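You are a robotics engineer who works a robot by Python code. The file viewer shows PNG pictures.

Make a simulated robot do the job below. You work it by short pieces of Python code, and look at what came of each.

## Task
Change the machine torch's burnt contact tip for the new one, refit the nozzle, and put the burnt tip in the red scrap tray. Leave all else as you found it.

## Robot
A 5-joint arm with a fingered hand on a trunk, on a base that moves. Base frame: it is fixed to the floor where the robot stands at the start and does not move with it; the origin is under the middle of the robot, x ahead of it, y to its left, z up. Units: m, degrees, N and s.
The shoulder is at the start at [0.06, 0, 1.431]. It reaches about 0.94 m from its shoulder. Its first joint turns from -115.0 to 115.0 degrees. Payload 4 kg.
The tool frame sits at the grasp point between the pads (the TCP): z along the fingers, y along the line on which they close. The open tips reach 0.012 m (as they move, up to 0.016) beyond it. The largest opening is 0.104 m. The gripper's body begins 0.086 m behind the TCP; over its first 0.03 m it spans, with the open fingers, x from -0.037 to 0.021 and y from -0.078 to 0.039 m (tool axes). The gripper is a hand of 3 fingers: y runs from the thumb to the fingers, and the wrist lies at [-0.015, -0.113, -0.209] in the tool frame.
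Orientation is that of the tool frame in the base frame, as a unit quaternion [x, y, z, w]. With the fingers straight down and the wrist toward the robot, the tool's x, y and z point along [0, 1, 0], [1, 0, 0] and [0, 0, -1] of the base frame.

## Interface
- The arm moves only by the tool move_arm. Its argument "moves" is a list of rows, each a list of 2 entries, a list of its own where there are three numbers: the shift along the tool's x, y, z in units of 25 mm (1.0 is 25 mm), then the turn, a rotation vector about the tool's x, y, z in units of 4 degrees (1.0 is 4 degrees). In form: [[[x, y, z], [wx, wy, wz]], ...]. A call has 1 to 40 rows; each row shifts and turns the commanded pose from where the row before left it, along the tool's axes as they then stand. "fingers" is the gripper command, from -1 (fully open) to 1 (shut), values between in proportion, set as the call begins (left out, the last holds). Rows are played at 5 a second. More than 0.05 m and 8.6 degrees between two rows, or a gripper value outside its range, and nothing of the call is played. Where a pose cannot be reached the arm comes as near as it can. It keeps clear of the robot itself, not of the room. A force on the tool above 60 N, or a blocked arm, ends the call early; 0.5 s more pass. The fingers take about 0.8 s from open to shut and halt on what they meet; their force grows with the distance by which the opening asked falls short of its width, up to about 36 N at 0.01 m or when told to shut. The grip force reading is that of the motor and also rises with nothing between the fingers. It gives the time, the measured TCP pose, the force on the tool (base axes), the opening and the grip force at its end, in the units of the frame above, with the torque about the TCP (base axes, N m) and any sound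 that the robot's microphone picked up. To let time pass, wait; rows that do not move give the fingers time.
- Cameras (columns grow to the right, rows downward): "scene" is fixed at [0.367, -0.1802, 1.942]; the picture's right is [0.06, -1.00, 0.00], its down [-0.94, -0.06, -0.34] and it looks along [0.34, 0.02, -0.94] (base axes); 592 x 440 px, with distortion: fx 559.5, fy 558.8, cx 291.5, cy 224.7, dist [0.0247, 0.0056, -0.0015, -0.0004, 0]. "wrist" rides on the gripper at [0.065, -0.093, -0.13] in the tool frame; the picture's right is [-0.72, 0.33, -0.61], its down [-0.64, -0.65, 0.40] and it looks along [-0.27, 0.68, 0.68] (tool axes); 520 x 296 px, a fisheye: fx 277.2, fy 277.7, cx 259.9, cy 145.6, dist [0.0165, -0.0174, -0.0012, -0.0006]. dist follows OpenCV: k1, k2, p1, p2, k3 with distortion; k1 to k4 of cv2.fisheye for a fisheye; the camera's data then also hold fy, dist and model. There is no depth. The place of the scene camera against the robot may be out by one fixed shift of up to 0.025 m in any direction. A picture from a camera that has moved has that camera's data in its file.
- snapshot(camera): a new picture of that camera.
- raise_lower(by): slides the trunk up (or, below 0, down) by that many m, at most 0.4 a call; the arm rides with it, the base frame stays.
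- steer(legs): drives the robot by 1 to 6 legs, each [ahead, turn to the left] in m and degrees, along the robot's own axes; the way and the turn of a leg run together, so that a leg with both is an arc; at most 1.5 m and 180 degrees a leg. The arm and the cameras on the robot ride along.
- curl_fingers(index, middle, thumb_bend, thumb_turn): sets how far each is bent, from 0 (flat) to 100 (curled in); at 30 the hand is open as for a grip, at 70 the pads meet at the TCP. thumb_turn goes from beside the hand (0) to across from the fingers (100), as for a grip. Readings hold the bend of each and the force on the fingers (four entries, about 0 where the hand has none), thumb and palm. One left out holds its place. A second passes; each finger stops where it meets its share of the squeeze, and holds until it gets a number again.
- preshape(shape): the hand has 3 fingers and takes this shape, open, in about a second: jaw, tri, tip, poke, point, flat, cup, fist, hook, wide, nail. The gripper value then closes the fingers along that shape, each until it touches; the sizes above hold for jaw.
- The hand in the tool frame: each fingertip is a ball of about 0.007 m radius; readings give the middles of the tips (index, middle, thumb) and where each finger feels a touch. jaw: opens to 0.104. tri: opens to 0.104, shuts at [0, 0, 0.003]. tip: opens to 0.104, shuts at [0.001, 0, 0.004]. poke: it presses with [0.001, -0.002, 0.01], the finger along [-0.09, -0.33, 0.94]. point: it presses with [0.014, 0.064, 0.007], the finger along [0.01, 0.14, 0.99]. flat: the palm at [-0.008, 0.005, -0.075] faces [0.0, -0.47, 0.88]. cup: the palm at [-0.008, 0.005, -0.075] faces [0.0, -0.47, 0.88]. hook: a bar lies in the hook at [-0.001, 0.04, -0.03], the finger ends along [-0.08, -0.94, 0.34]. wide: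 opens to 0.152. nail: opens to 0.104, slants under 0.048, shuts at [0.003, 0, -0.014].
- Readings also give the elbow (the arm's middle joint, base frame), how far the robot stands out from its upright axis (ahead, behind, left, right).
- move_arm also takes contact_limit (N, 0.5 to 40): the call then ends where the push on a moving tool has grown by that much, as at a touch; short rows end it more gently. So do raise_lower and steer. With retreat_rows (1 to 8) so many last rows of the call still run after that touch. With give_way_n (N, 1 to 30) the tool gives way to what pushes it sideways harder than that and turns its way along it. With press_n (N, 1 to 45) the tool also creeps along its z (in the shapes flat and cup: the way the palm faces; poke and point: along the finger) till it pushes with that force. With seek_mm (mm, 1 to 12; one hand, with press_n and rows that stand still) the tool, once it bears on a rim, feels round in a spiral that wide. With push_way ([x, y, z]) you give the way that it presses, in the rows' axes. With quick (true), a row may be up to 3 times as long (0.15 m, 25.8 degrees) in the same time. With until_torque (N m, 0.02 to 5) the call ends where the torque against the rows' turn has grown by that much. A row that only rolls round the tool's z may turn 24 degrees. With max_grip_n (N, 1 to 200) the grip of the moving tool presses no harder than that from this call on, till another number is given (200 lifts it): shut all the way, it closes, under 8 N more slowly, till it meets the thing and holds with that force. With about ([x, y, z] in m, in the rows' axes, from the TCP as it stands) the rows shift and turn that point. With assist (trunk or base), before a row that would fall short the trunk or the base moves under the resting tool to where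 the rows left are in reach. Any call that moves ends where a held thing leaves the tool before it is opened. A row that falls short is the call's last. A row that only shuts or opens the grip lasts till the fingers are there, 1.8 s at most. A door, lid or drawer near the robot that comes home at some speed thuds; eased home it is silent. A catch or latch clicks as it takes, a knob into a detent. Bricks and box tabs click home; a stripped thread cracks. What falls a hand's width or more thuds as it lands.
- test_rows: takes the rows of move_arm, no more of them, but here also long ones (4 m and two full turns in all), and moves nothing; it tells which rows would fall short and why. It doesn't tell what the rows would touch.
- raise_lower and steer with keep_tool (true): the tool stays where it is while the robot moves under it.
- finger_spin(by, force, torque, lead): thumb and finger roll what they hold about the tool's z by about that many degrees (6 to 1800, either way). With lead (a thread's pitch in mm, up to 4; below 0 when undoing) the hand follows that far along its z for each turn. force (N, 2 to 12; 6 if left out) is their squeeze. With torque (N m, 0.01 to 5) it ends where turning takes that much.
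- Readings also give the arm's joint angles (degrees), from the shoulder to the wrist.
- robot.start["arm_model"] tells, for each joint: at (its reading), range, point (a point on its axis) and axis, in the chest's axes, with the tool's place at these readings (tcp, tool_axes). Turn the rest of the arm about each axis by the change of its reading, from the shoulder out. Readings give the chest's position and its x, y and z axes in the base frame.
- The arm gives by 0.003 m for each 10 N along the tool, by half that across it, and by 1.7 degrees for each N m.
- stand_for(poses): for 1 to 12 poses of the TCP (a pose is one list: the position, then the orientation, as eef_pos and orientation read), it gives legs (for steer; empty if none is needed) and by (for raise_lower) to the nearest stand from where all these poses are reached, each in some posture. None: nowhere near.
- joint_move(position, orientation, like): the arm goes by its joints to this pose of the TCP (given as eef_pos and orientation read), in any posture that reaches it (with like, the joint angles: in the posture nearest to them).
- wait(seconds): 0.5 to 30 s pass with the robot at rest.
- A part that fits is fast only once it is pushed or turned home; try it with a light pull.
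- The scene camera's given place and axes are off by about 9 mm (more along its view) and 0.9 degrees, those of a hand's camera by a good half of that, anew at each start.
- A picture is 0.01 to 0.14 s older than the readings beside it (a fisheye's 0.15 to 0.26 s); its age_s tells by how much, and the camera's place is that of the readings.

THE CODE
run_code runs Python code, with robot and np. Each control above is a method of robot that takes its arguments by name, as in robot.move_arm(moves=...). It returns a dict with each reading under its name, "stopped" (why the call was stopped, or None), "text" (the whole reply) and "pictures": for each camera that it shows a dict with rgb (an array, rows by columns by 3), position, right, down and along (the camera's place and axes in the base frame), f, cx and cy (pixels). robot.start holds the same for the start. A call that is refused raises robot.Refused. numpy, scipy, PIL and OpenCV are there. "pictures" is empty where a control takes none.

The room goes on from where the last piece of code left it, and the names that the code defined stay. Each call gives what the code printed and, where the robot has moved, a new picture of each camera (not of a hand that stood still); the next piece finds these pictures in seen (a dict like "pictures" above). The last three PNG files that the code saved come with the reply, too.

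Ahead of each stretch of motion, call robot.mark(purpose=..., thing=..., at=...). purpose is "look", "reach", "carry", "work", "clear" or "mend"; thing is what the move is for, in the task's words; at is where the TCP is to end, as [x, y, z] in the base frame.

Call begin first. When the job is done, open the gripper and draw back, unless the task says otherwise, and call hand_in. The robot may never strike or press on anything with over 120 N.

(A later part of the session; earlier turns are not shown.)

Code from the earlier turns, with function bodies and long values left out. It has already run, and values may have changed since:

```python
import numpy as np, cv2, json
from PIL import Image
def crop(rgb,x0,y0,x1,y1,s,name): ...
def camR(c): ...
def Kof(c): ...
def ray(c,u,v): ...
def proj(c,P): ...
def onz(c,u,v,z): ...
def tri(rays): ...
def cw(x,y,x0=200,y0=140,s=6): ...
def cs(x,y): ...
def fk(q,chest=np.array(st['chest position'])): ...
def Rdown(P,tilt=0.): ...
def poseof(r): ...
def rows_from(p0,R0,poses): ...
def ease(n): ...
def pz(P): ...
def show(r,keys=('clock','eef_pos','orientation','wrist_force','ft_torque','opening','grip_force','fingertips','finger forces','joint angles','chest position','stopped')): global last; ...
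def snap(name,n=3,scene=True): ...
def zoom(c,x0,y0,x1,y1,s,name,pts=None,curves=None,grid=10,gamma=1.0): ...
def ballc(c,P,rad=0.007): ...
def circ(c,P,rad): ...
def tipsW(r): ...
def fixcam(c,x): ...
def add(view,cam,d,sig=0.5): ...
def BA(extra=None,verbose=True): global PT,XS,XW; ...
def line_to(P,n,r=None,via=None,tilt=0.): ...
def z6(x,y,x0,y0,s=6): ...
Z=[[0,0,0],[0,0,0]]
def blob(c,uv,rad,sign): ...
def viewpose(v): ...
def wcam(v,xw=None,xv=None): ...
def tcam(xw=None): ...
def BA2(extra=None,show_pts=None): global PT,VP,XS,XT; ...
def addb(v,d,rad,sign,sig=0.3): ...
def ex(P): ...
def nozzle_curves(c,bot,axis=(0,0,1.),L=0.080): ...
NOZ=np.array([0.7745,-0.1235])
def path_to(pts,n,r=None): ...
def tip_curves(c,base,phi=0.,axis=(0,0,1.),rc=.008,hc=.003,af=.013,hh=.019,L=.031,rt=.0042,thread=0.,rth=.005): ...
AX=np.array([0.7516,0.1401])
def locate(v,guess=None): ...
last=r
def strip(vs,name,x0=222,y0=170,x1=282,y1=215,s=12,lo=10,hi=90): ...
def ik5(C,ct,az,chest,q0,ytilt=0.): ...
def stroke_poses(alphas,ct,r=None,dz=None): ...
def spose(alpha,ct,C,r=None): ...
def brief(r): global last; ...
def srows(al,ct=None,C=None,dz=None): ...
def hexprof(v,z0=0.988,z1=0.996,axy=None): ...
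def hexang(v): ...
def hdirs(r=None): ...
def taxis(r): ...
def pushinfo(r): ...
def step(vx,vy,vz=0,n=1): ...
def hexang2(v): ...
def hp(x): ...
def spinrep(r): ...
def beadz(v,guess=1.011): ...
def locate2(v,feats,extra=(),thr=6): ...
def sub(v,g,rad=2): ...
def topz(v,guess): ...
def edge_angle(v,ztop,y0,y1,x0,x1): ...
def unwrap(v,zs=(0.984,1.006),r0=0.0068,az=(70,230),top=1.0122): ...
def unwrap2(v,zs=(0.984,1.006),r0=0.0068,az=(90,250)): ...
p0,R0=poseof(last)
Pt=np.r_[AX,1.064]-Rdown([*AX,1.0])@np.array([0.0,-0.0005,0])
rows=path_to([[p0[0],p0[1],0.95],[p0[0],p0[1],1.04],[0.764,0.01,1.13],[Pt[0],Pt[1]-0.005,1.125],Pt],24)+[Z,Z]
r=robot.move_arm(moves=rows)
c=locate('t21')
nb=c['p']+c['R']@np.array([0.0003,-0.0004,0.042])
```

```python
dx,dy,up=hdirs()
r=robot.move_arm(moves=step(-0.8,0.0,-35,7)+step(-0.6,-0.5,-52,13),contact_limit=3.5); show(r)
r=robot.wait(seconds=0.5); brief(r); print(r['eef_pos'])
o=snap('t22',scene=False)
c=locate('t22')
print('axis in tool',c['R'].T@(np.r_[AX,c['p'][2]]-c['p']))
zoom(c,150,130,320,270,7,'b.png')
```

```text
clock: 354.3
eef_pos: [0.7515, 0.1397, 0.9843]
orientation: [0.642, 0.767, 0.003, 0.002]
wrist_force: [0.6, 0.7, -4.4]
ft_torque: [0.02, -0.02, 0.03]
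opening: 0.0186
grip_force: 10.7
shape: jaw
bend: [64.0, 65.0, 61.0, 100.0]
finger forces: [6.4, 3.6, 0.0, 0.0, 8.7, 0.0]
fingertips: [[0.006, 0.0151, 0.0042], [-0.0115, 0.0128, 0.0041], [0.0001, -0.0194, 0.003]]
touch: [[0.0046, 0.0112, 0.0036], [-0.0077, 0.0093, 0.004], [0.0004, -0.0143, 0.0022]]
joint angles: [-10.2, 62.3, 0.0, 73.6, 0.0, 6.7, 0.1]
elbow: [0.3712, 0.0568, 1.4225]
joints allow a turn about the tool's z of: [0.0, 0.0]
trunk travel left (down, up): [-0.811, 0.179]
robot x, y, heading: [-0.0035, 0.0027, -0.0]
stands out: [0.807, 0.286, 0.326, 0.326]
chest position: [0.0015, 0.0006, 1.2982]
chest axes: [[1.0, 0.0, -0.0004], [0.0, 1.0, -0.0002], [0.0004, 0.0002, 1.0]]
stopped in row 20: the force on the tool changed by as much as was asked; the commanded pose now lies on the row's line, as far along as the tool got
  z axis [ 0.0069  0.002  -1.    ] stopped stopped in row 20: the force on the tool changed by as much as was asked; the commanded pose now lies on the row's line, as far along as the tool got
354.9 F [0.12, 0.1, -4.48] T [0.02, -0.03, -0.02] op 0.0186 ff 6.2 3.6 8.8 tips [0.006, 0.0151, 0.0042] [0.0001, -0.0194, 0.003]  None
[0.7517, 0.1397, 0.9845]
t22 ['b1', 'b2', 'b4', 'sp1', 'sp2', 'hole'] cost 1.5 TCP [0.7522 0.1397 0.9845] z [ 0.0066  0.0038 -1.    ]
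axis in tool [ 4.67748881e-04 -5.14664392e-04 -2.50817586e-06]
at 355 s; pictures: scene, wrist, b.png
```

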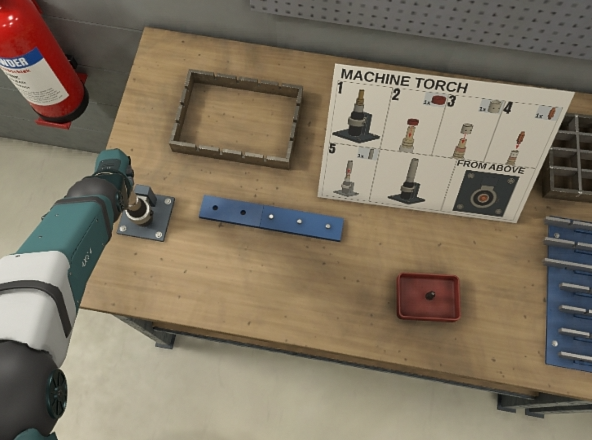

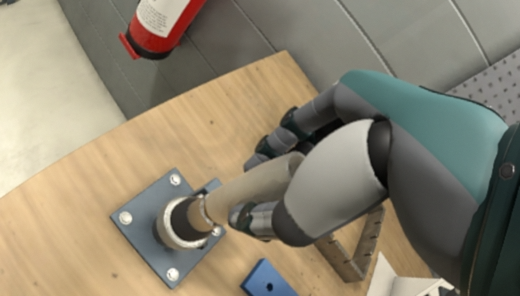

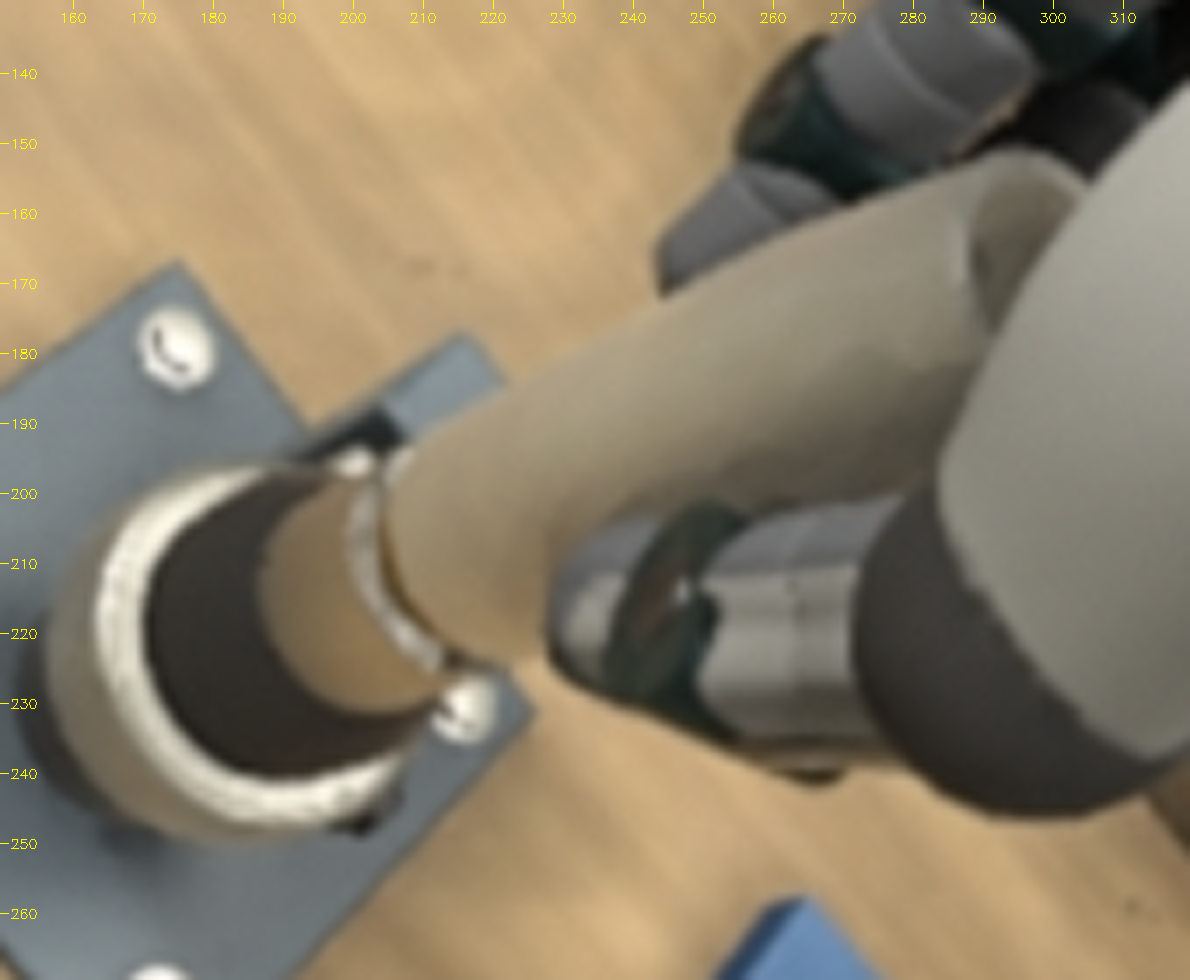

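```python
robot.mark(purpose='work',thing='nozzle',at=[float(AX[0]),float(AX[1]),0.977])
dx,dy,up=hdirs()
r=robot.move_arm(moves=step(0,0,-14,10)+[Z],contact_limit=22); show(r)
o=snap('t23',scene=False)
c=locate('t23')
zoom(c,150,130,320,270,7,'b.png')
```

```text
clock: 357.4
eef_pos: [0.7528, 0.1399, 0.9778]
orientation: [0.642, 0.767, 0.004, 0.003]
wrist_force: [0.7, 0.0, 9.7]
ft_torque: [0.0, -0.03, 0.0]
opening: 0.0193
grip_force: 10.1
shape: jaw
bend: [64.0, 66.0, 61.0, 100.0]
finger forces: [7.6, 4.9, 0.0, 0.1, 10.1, 0.0]
fingertips: [[0.0061, 0.0157, 0.0031], [-0.0115, 0.0128, 0.0041], [0.0001, -0.0194, 0.003]]
touch: [[0.0039, 0.0105, 0.0024], [-0.0079, 0.009, 0.0043], [0.0004, -0.0141, 0.003]]
joint angles: [-10.2, 63.4, 0.0, 73.1, 0.0, 5.9, 0.1]
elbow: [0.3735, 0.0548, 1.4163]
joints allow a turn about the tool's z of: [0.0, 0.0]
trunk travel left (down, up): [-0.811, 0.179]
robot x, y, heading: [-0.0035, 0.0027, -0.0]
stands out: [0.807, 0.286, 0.326, 0.326]
chest position: [-0.0018, -0.0008, 1.297]
chest axes: [[1.0, 0.0, 0.0007], [0.0, 1.0, 0.0], [-0.0007, 0.0, 1.0]]
  z axis [ 0.0097  0.0023 -1.    ] stopped None
t23 ['b1', 'b2', 'b4', 'sp1', 'sp2', 'hole'] cost 1.3 TCP [0.7524 0.1399 0.9779] z [ 0.0103  0.004  -0.9999]
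at 357 s; pictures: scene, wrist, b.png
```

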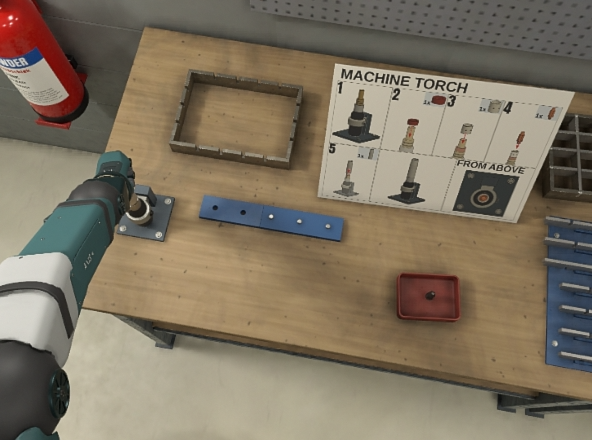

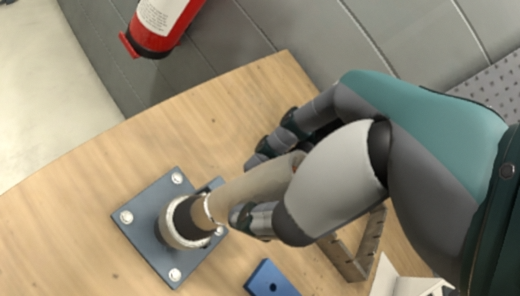

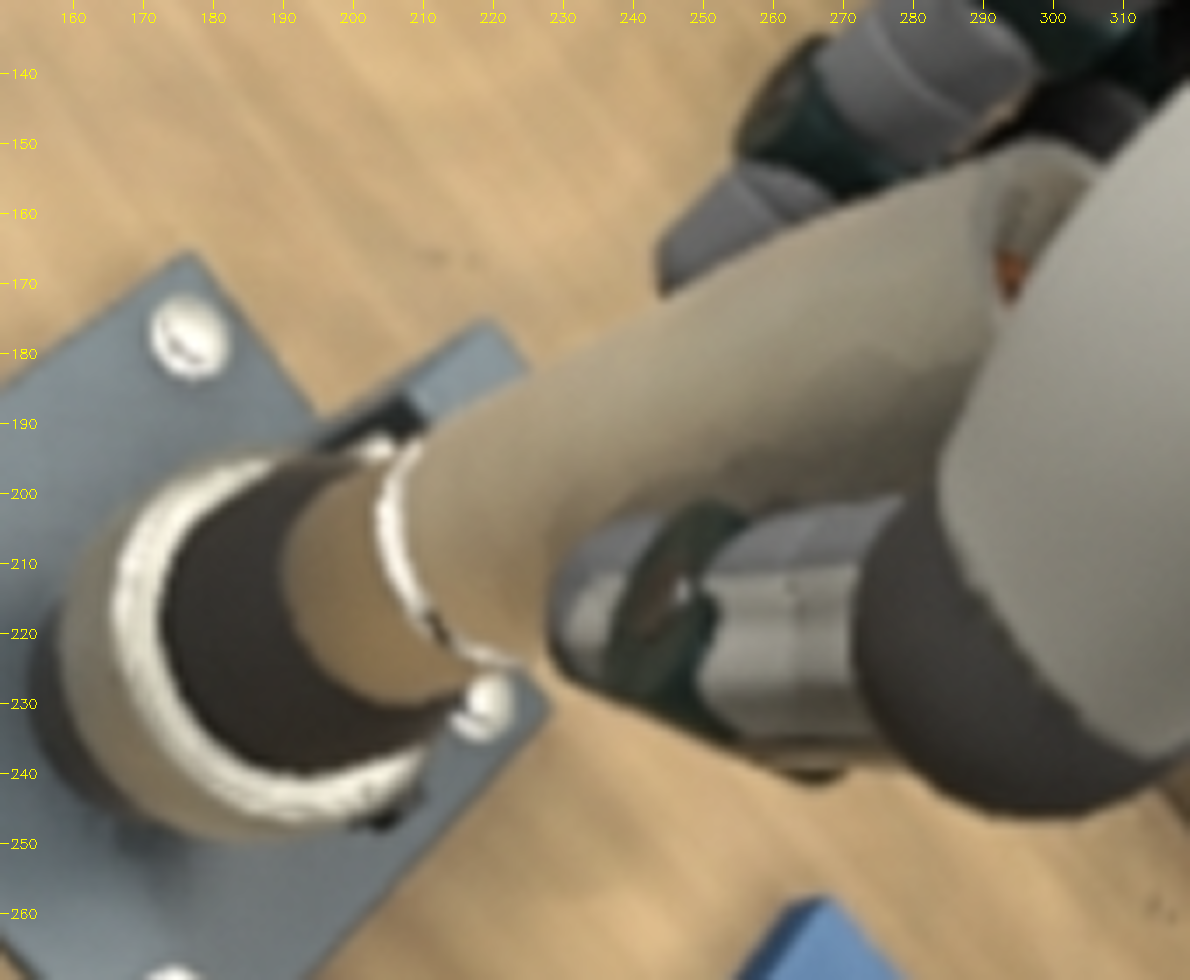

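```python
dx,dy,up=hdirs()
r=robot.move_arm(moves=[Z,Z]+step(0,0,-11,9)+[Z],fingers=1,max_grip_n=18,contact_limit=20); show(r)
o=snap('t24',scene=False)
c=locate('t24')
zoom(c,150,130,320,270,7,'b.png')
```

```text
clock: 360.1
eef_pos: [0.7528, 0.1396, 0.9724]
orientation: [0.642, 0.766, 0.006, 0.003]
wrist_force: [-1.2, 0.2, 17.1]
ft_torque: [0.02, -0.03, -0.02]
opening: 0.0194
grip_force: 18.0
shape: jaw
bend: [65.0, 67.0, 60.0, 100.0]
finger forces: [11.8, 7.6, 0.0, 0.0, 19.4, 0.1]
fingertips: [[0.0061, 0.0157, 0.0031], [-0.0119, 0.0131, 0.0025], [-0.0007, -0.0193, 0.0027]]
touch: [[0.0041, 0.0112, 0.0029], [-0.0081, 0.0085, 0.0031], [-0.0002, -0.0136, 0.0023]]
joint angles: [-10.2, 64.3, 0.0, 72.5, 0.0, 5.4, 0.1]
elbow: [0.3765, 0.0583, 1.4117]
joints allow a turn about the tool's z of: [0.0, 0.0]
trunk travel left (down, up): [-0.811, 0.179]
robot x, y, heading: [-0.0035, 0.0027, -0.0]
stands out: [0.808, 0.286, 0.326, 0.326]
chest position: [-0.0017, 0.0004, 1.2983]
chest axes: [[1.0, 0.0001, 0.0016], [-0.0001, 1.0, 0.0002], [-0.0016, -0.0002, 1.0]]
heard: snap
  z axis [ 0.0123  0.0053 -0.9999] stopped None
t24 ['b1', 'b2', 'b4', 'sp1', 'sp2', 'hole'] cost 1.8 TCP [0.7527 0.14   0.9721] z [ 0.0136  0.0057 -0.9999]
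at 360 s; pictures: scene, wrist, b.png
```

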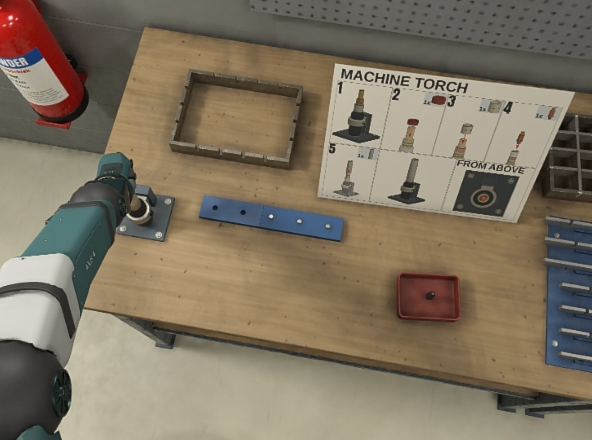

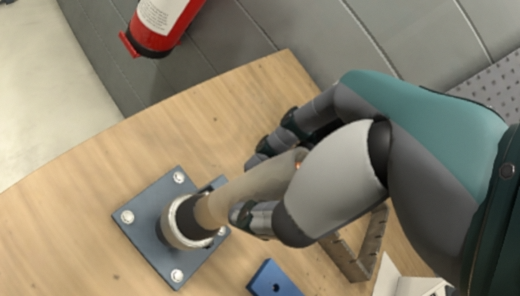

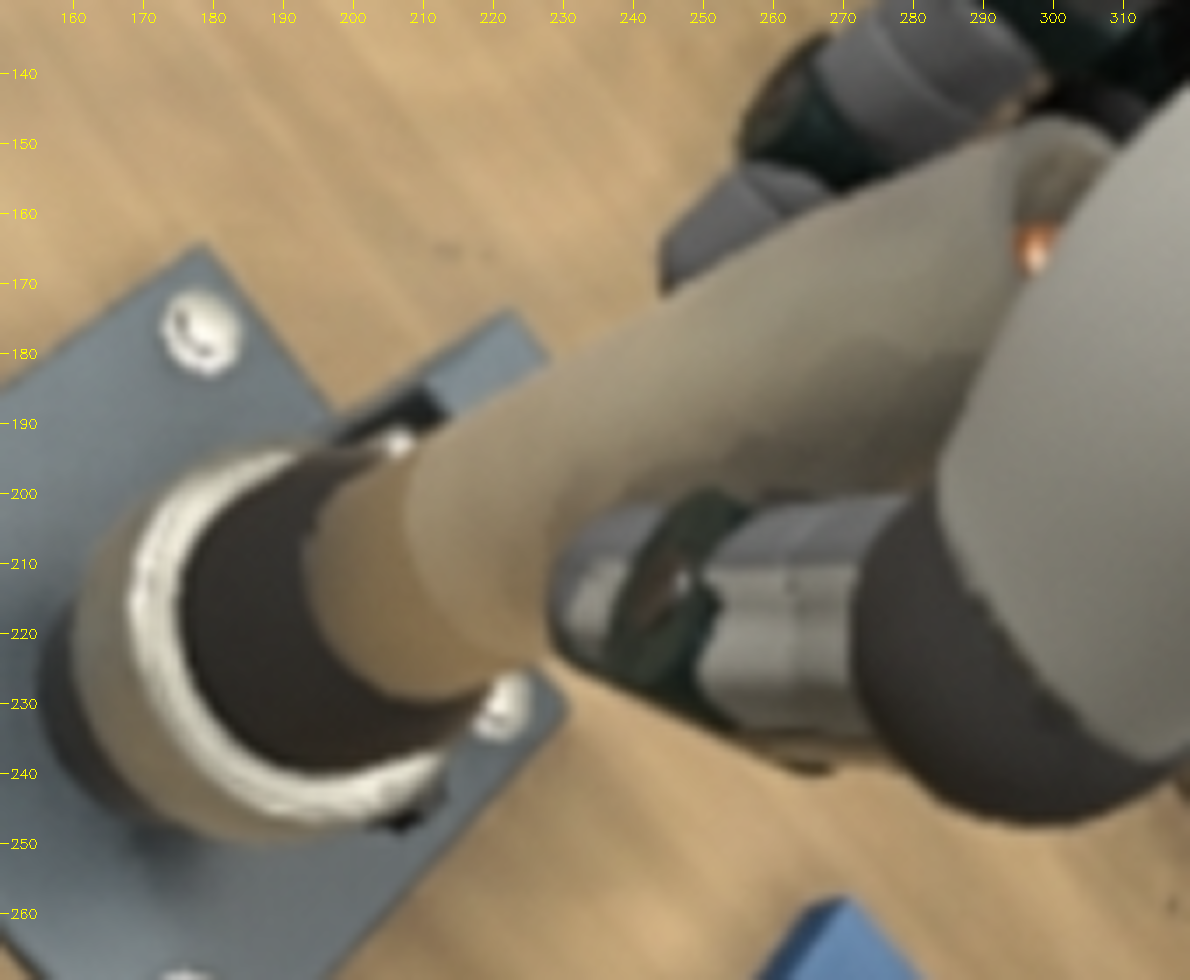

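```python
dx,dy,up=hdirs()
r=robot.move_arm(moves=step(0,0,13,13),contact_limit=19.5); brief(r); print(r['eef_pos'])
r=robot.wait(seconds=0.5); brief(r); print(r['eef_pos'])
o=snap('t25',scene=False)
c=locate('t25')
zoom(c,150,130,320,270,7,'b.png')
```

```text
362.9 F [2.0, 1.1, -0.6] T [0.0, -0.1, -0.02] op 0.0179 ff 11.3 7.2 15.2 tips [0.0058, 0.0158, 0.0042] [-0.0001, -0.018, 0.0025]  None
[0.7516, 0.1404, 0.9734]
363.4 F [1.4, 0.71, -0.55] T [0.0, -0.07, -0.05] op 0.0178 ff 11.3 7.1 15.3 tips [0.0058, 0.0158, 0.0042] [0.0, -0.0178, 0.003]  None
[0.7517, 0.1403, 0.9734]
t25 ['b1', 'b2', 'b4', 'sp1', 'sp2', 'hole'] cost 1.4 TCP [0.752 0.14  0.974] z [ 0.0079  0.0037 -1.    ]
at 363 s; pictures: scene, wrist, b.png
```

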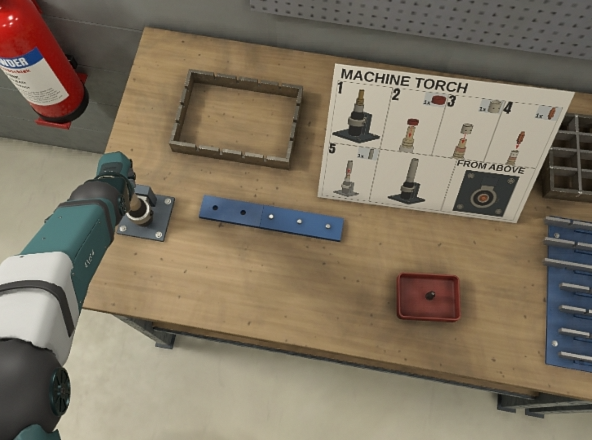

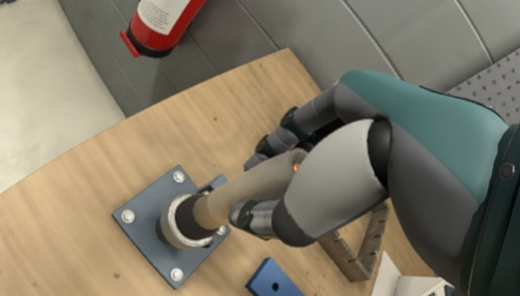

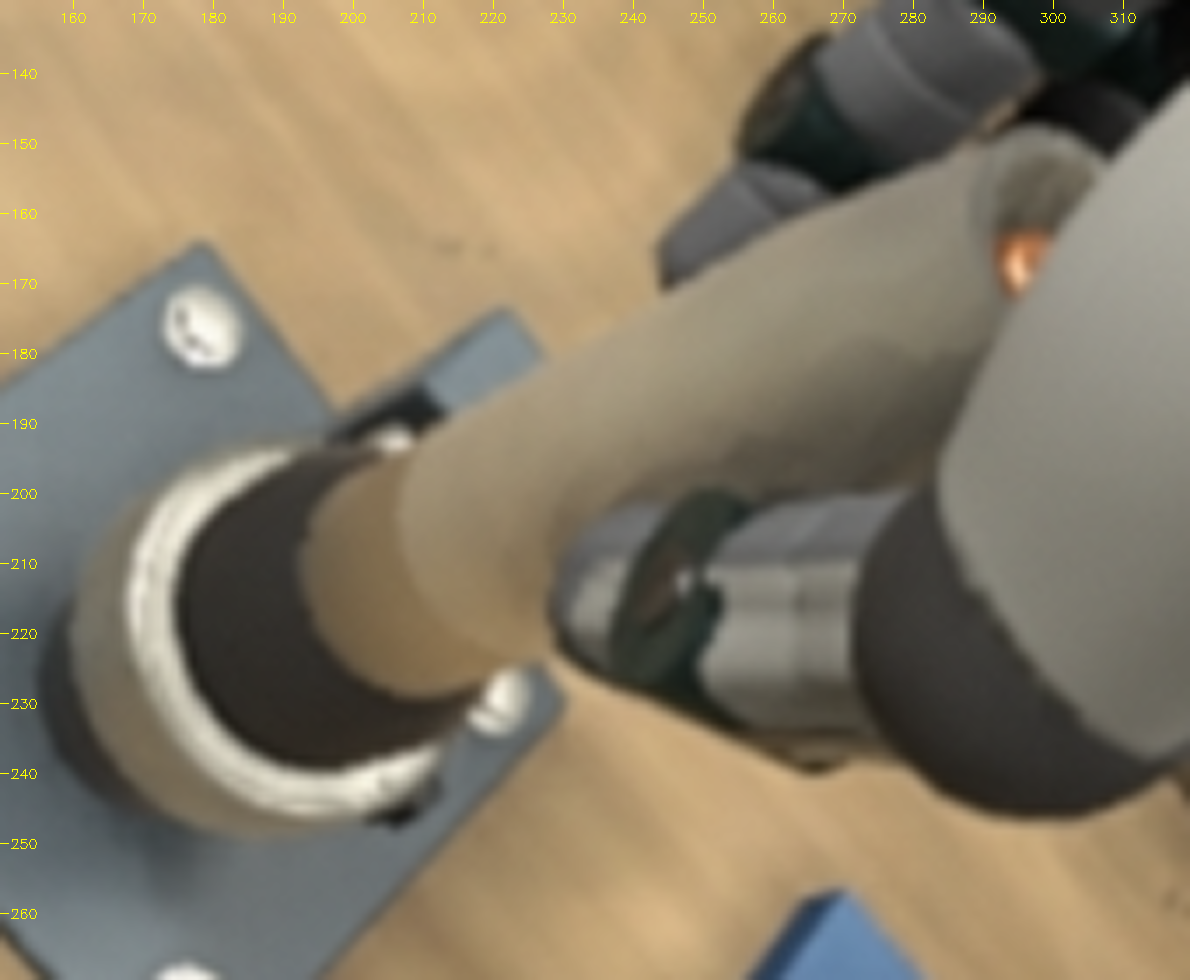

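```python
dx,dy,up=hdirs()
r=robot.move_arm(moves=step(0,0,3,3)+[Z,Z,Z],contact_limit=5); brief(r); print(r['eef_pos'])
held=(r['eef_pos'][2]<0.9762) and not r.get('heard') and r.get('mean force',r['wrist_force'])[2]<-2.5
o=snap('t26',scene=False); zoom(o['wrist'],150,130,320,270,7,'b.png')
print('held',held)
if held:
    robot.mark(purpose='clear',thing='nozzle',at=[0.66,0.02,1.14])
    r=robot.move_arm(moves=[Z]*4,fingers=-0.2); brief(r)
    print(r['fingertips'])
```

```text
364.6 F [2.5, 0.3, -2.7] T [0.0, -0.05, -0.04] op 0.0175 ff 11.6 7.1 14.8 tips [0.0058, 0.0158, 0.0042] [0.0, -0.0178, 0.003]  stopped in row 4: the force on the tool changed by as much as was asked; the commanded pose now lies on the row's line, as far along as the tool got
[0.7516, 0.1403, 0.9738]
held True
366.6 F [0.58, 0.38, -0.59] T [0.04, -0.03, -0.02] op 0.0626 ff 0.0 0.1 0.1 tips [0.0059, 0.0382, 0.0039] [0.0, -0.0385, 0.0034]  None
[[0.0059, 0.0382, 0.0039], [-0.011, 0.0395, 0.0044], [0.0, -0.0385, 0.0034]]
at 367 s; pictures: scene, wrist, b.png
```

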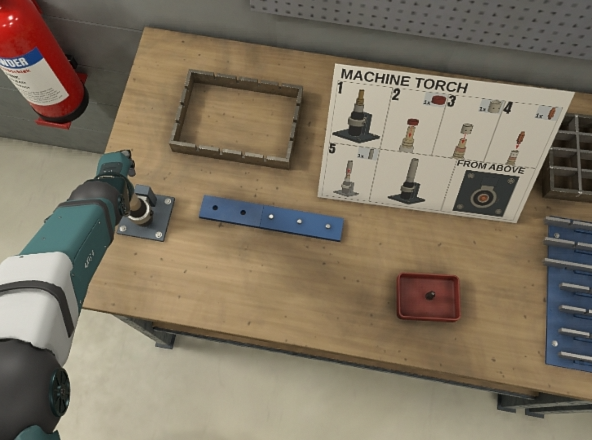

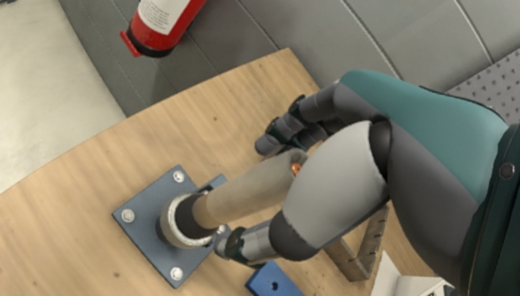

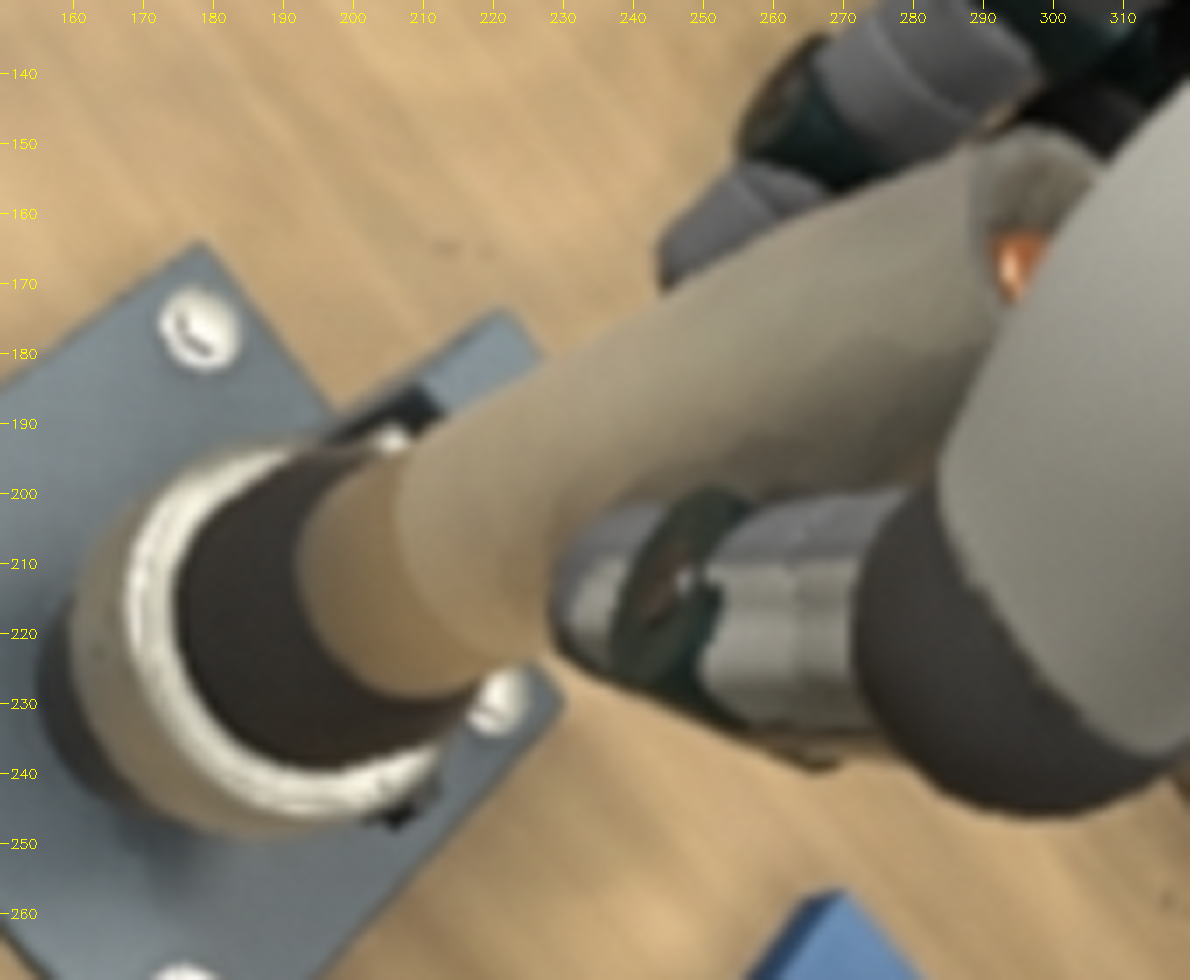

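```python
p0,R0=poseof(last)
END=[0.66,0.13,1.14]
robot.mark(purpose='clear',thing='nozzle',at=END)
rows=path_to([[p0[0],p0[1],1.06],[p0[0],p0[1],1.13],END],12)+[Z]
for p,R in path_to.poses: print(p.round(3))
t=robot.test_rows(moves=rows)['text']; print(t)
if 'every row is in reach' in t:
    r=robot.move_arm(moves=rows,fingers=-1); brief(r); print(r['eef_pos'])
    o=snap('t27')
    a=np.asarray(robot.start['pictures']['scene']['rgb']); b=o['scene']['rgb']
    Image.fromarray(np.vstack([cv2.resize(x,None,fx=1.7,fy=1.7,interpolation=cv2.INTER_CUBIC) for x in (a,b)])).save('a.png')
    crop=lambda x:np.hstack([cv2.resize(x[170:250,105:185],None,fx=7,fy=7,interpolation=cv2.INTER_CUBIC),cv2.resize(x[258:338,388:468],None,fx=7,fy=7,interpolation=cv2.INTER_CUBIC)])
    Image.fromarray(np.vstack([crop(a),crop(b)])).save('b.png')
    c=wcam('t27'); uv=proj(c,np.r_[AX,0.96]); x0,y0=int(uv[0])-50,int(uv[1])-45
    zoom(c,max(x0,0),max(y0,0),max(x0,0)+100,max(y0,0)+90,9,'c.png',curves=[nozzle_curves(c,np.r_[AX,0.9357])[k] for k in (0,3)])
```

```text
[0.751 0.14  0.985]
[0.751 0.14  1.   ]
[0.751 0.14  1.017]
[0.75  0.14  1.037]
[0.747 0.14  1.059]
[0.741 0.139 1.081]
[0.732 0.138 1.102]
[0.717 0.136 1.118]
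[0.701 0.134 1.129]
[0.684 0.133 1.135]
[0.671 0.131 1.138]
[0.66 0.13 1.14]
every row is in reach
fingertips at the last pose, as now bent (base frame): [[0.697, 0.143, 1.136], [0.701, 0.126, 1.136], [0.622, 0.123, 1.137]]
369.6 F [-0.4, 0.0, -0.5] T [0.01, 0.01, 0.01] op 0.0955 ff 0.0 0.0 0.0 tips [0.0065, 0.0583, 0.0035] [0.0007, -0.0604, 0.0012]  None
[0.6606, 0.1314, 1.1399]
at 373 s; pictures: scene, wrist, a.png, b.png, c.png
```

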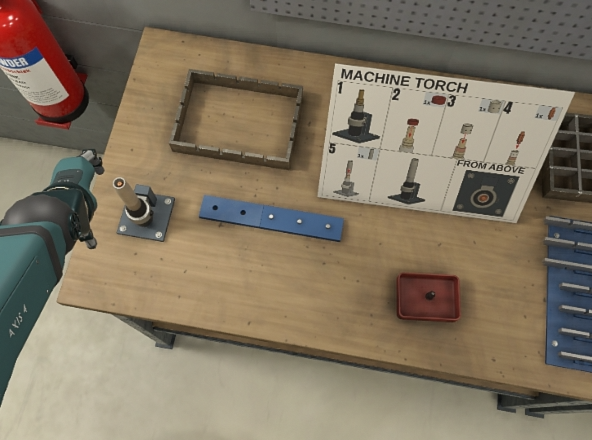

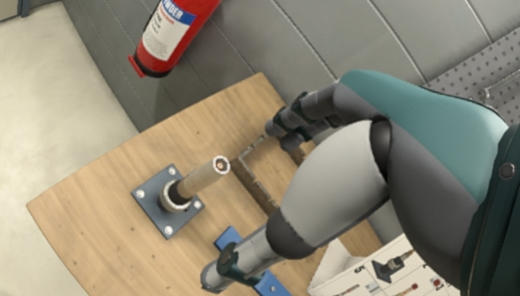

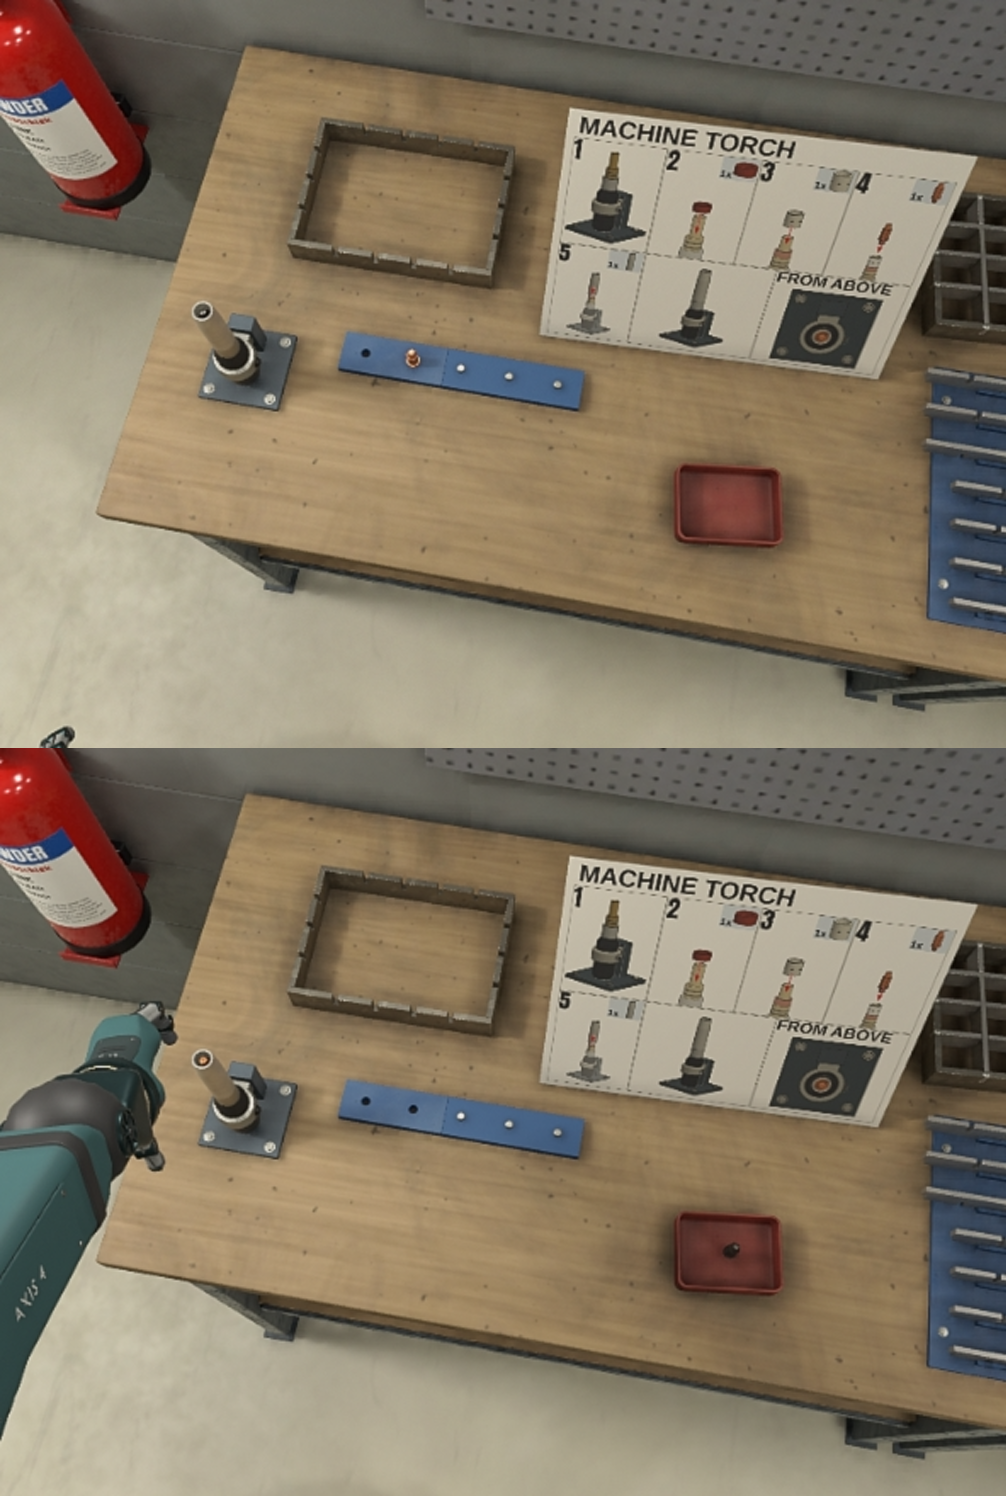

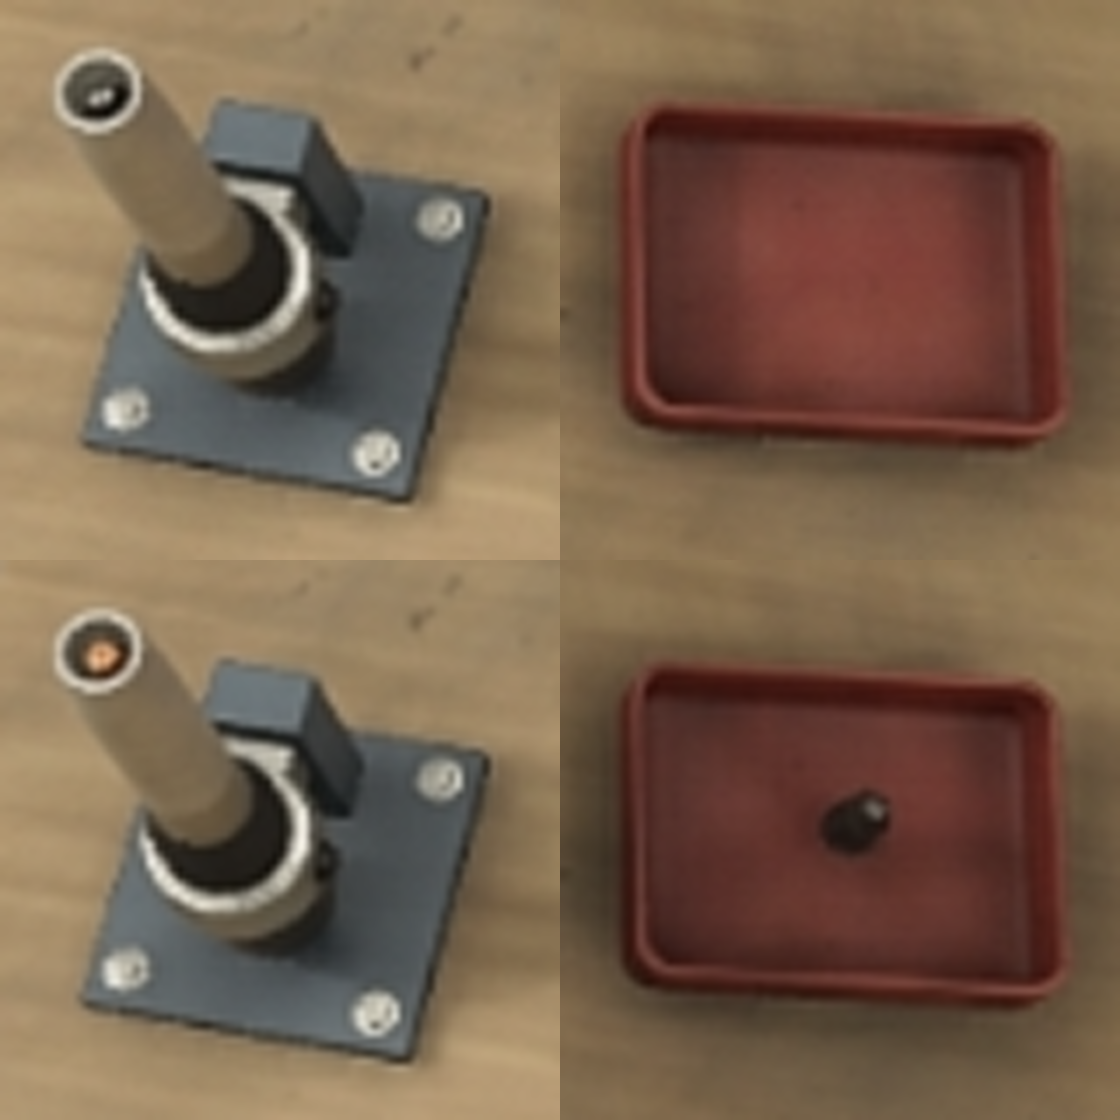

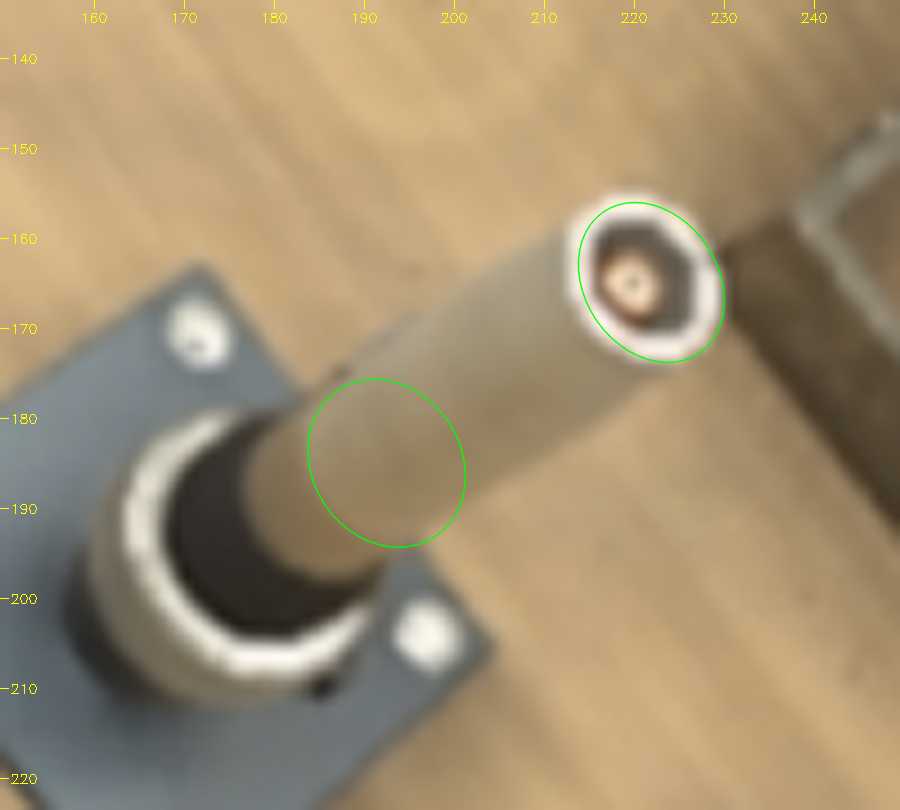

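Request:
hand_in()

```text
Handed in.
```

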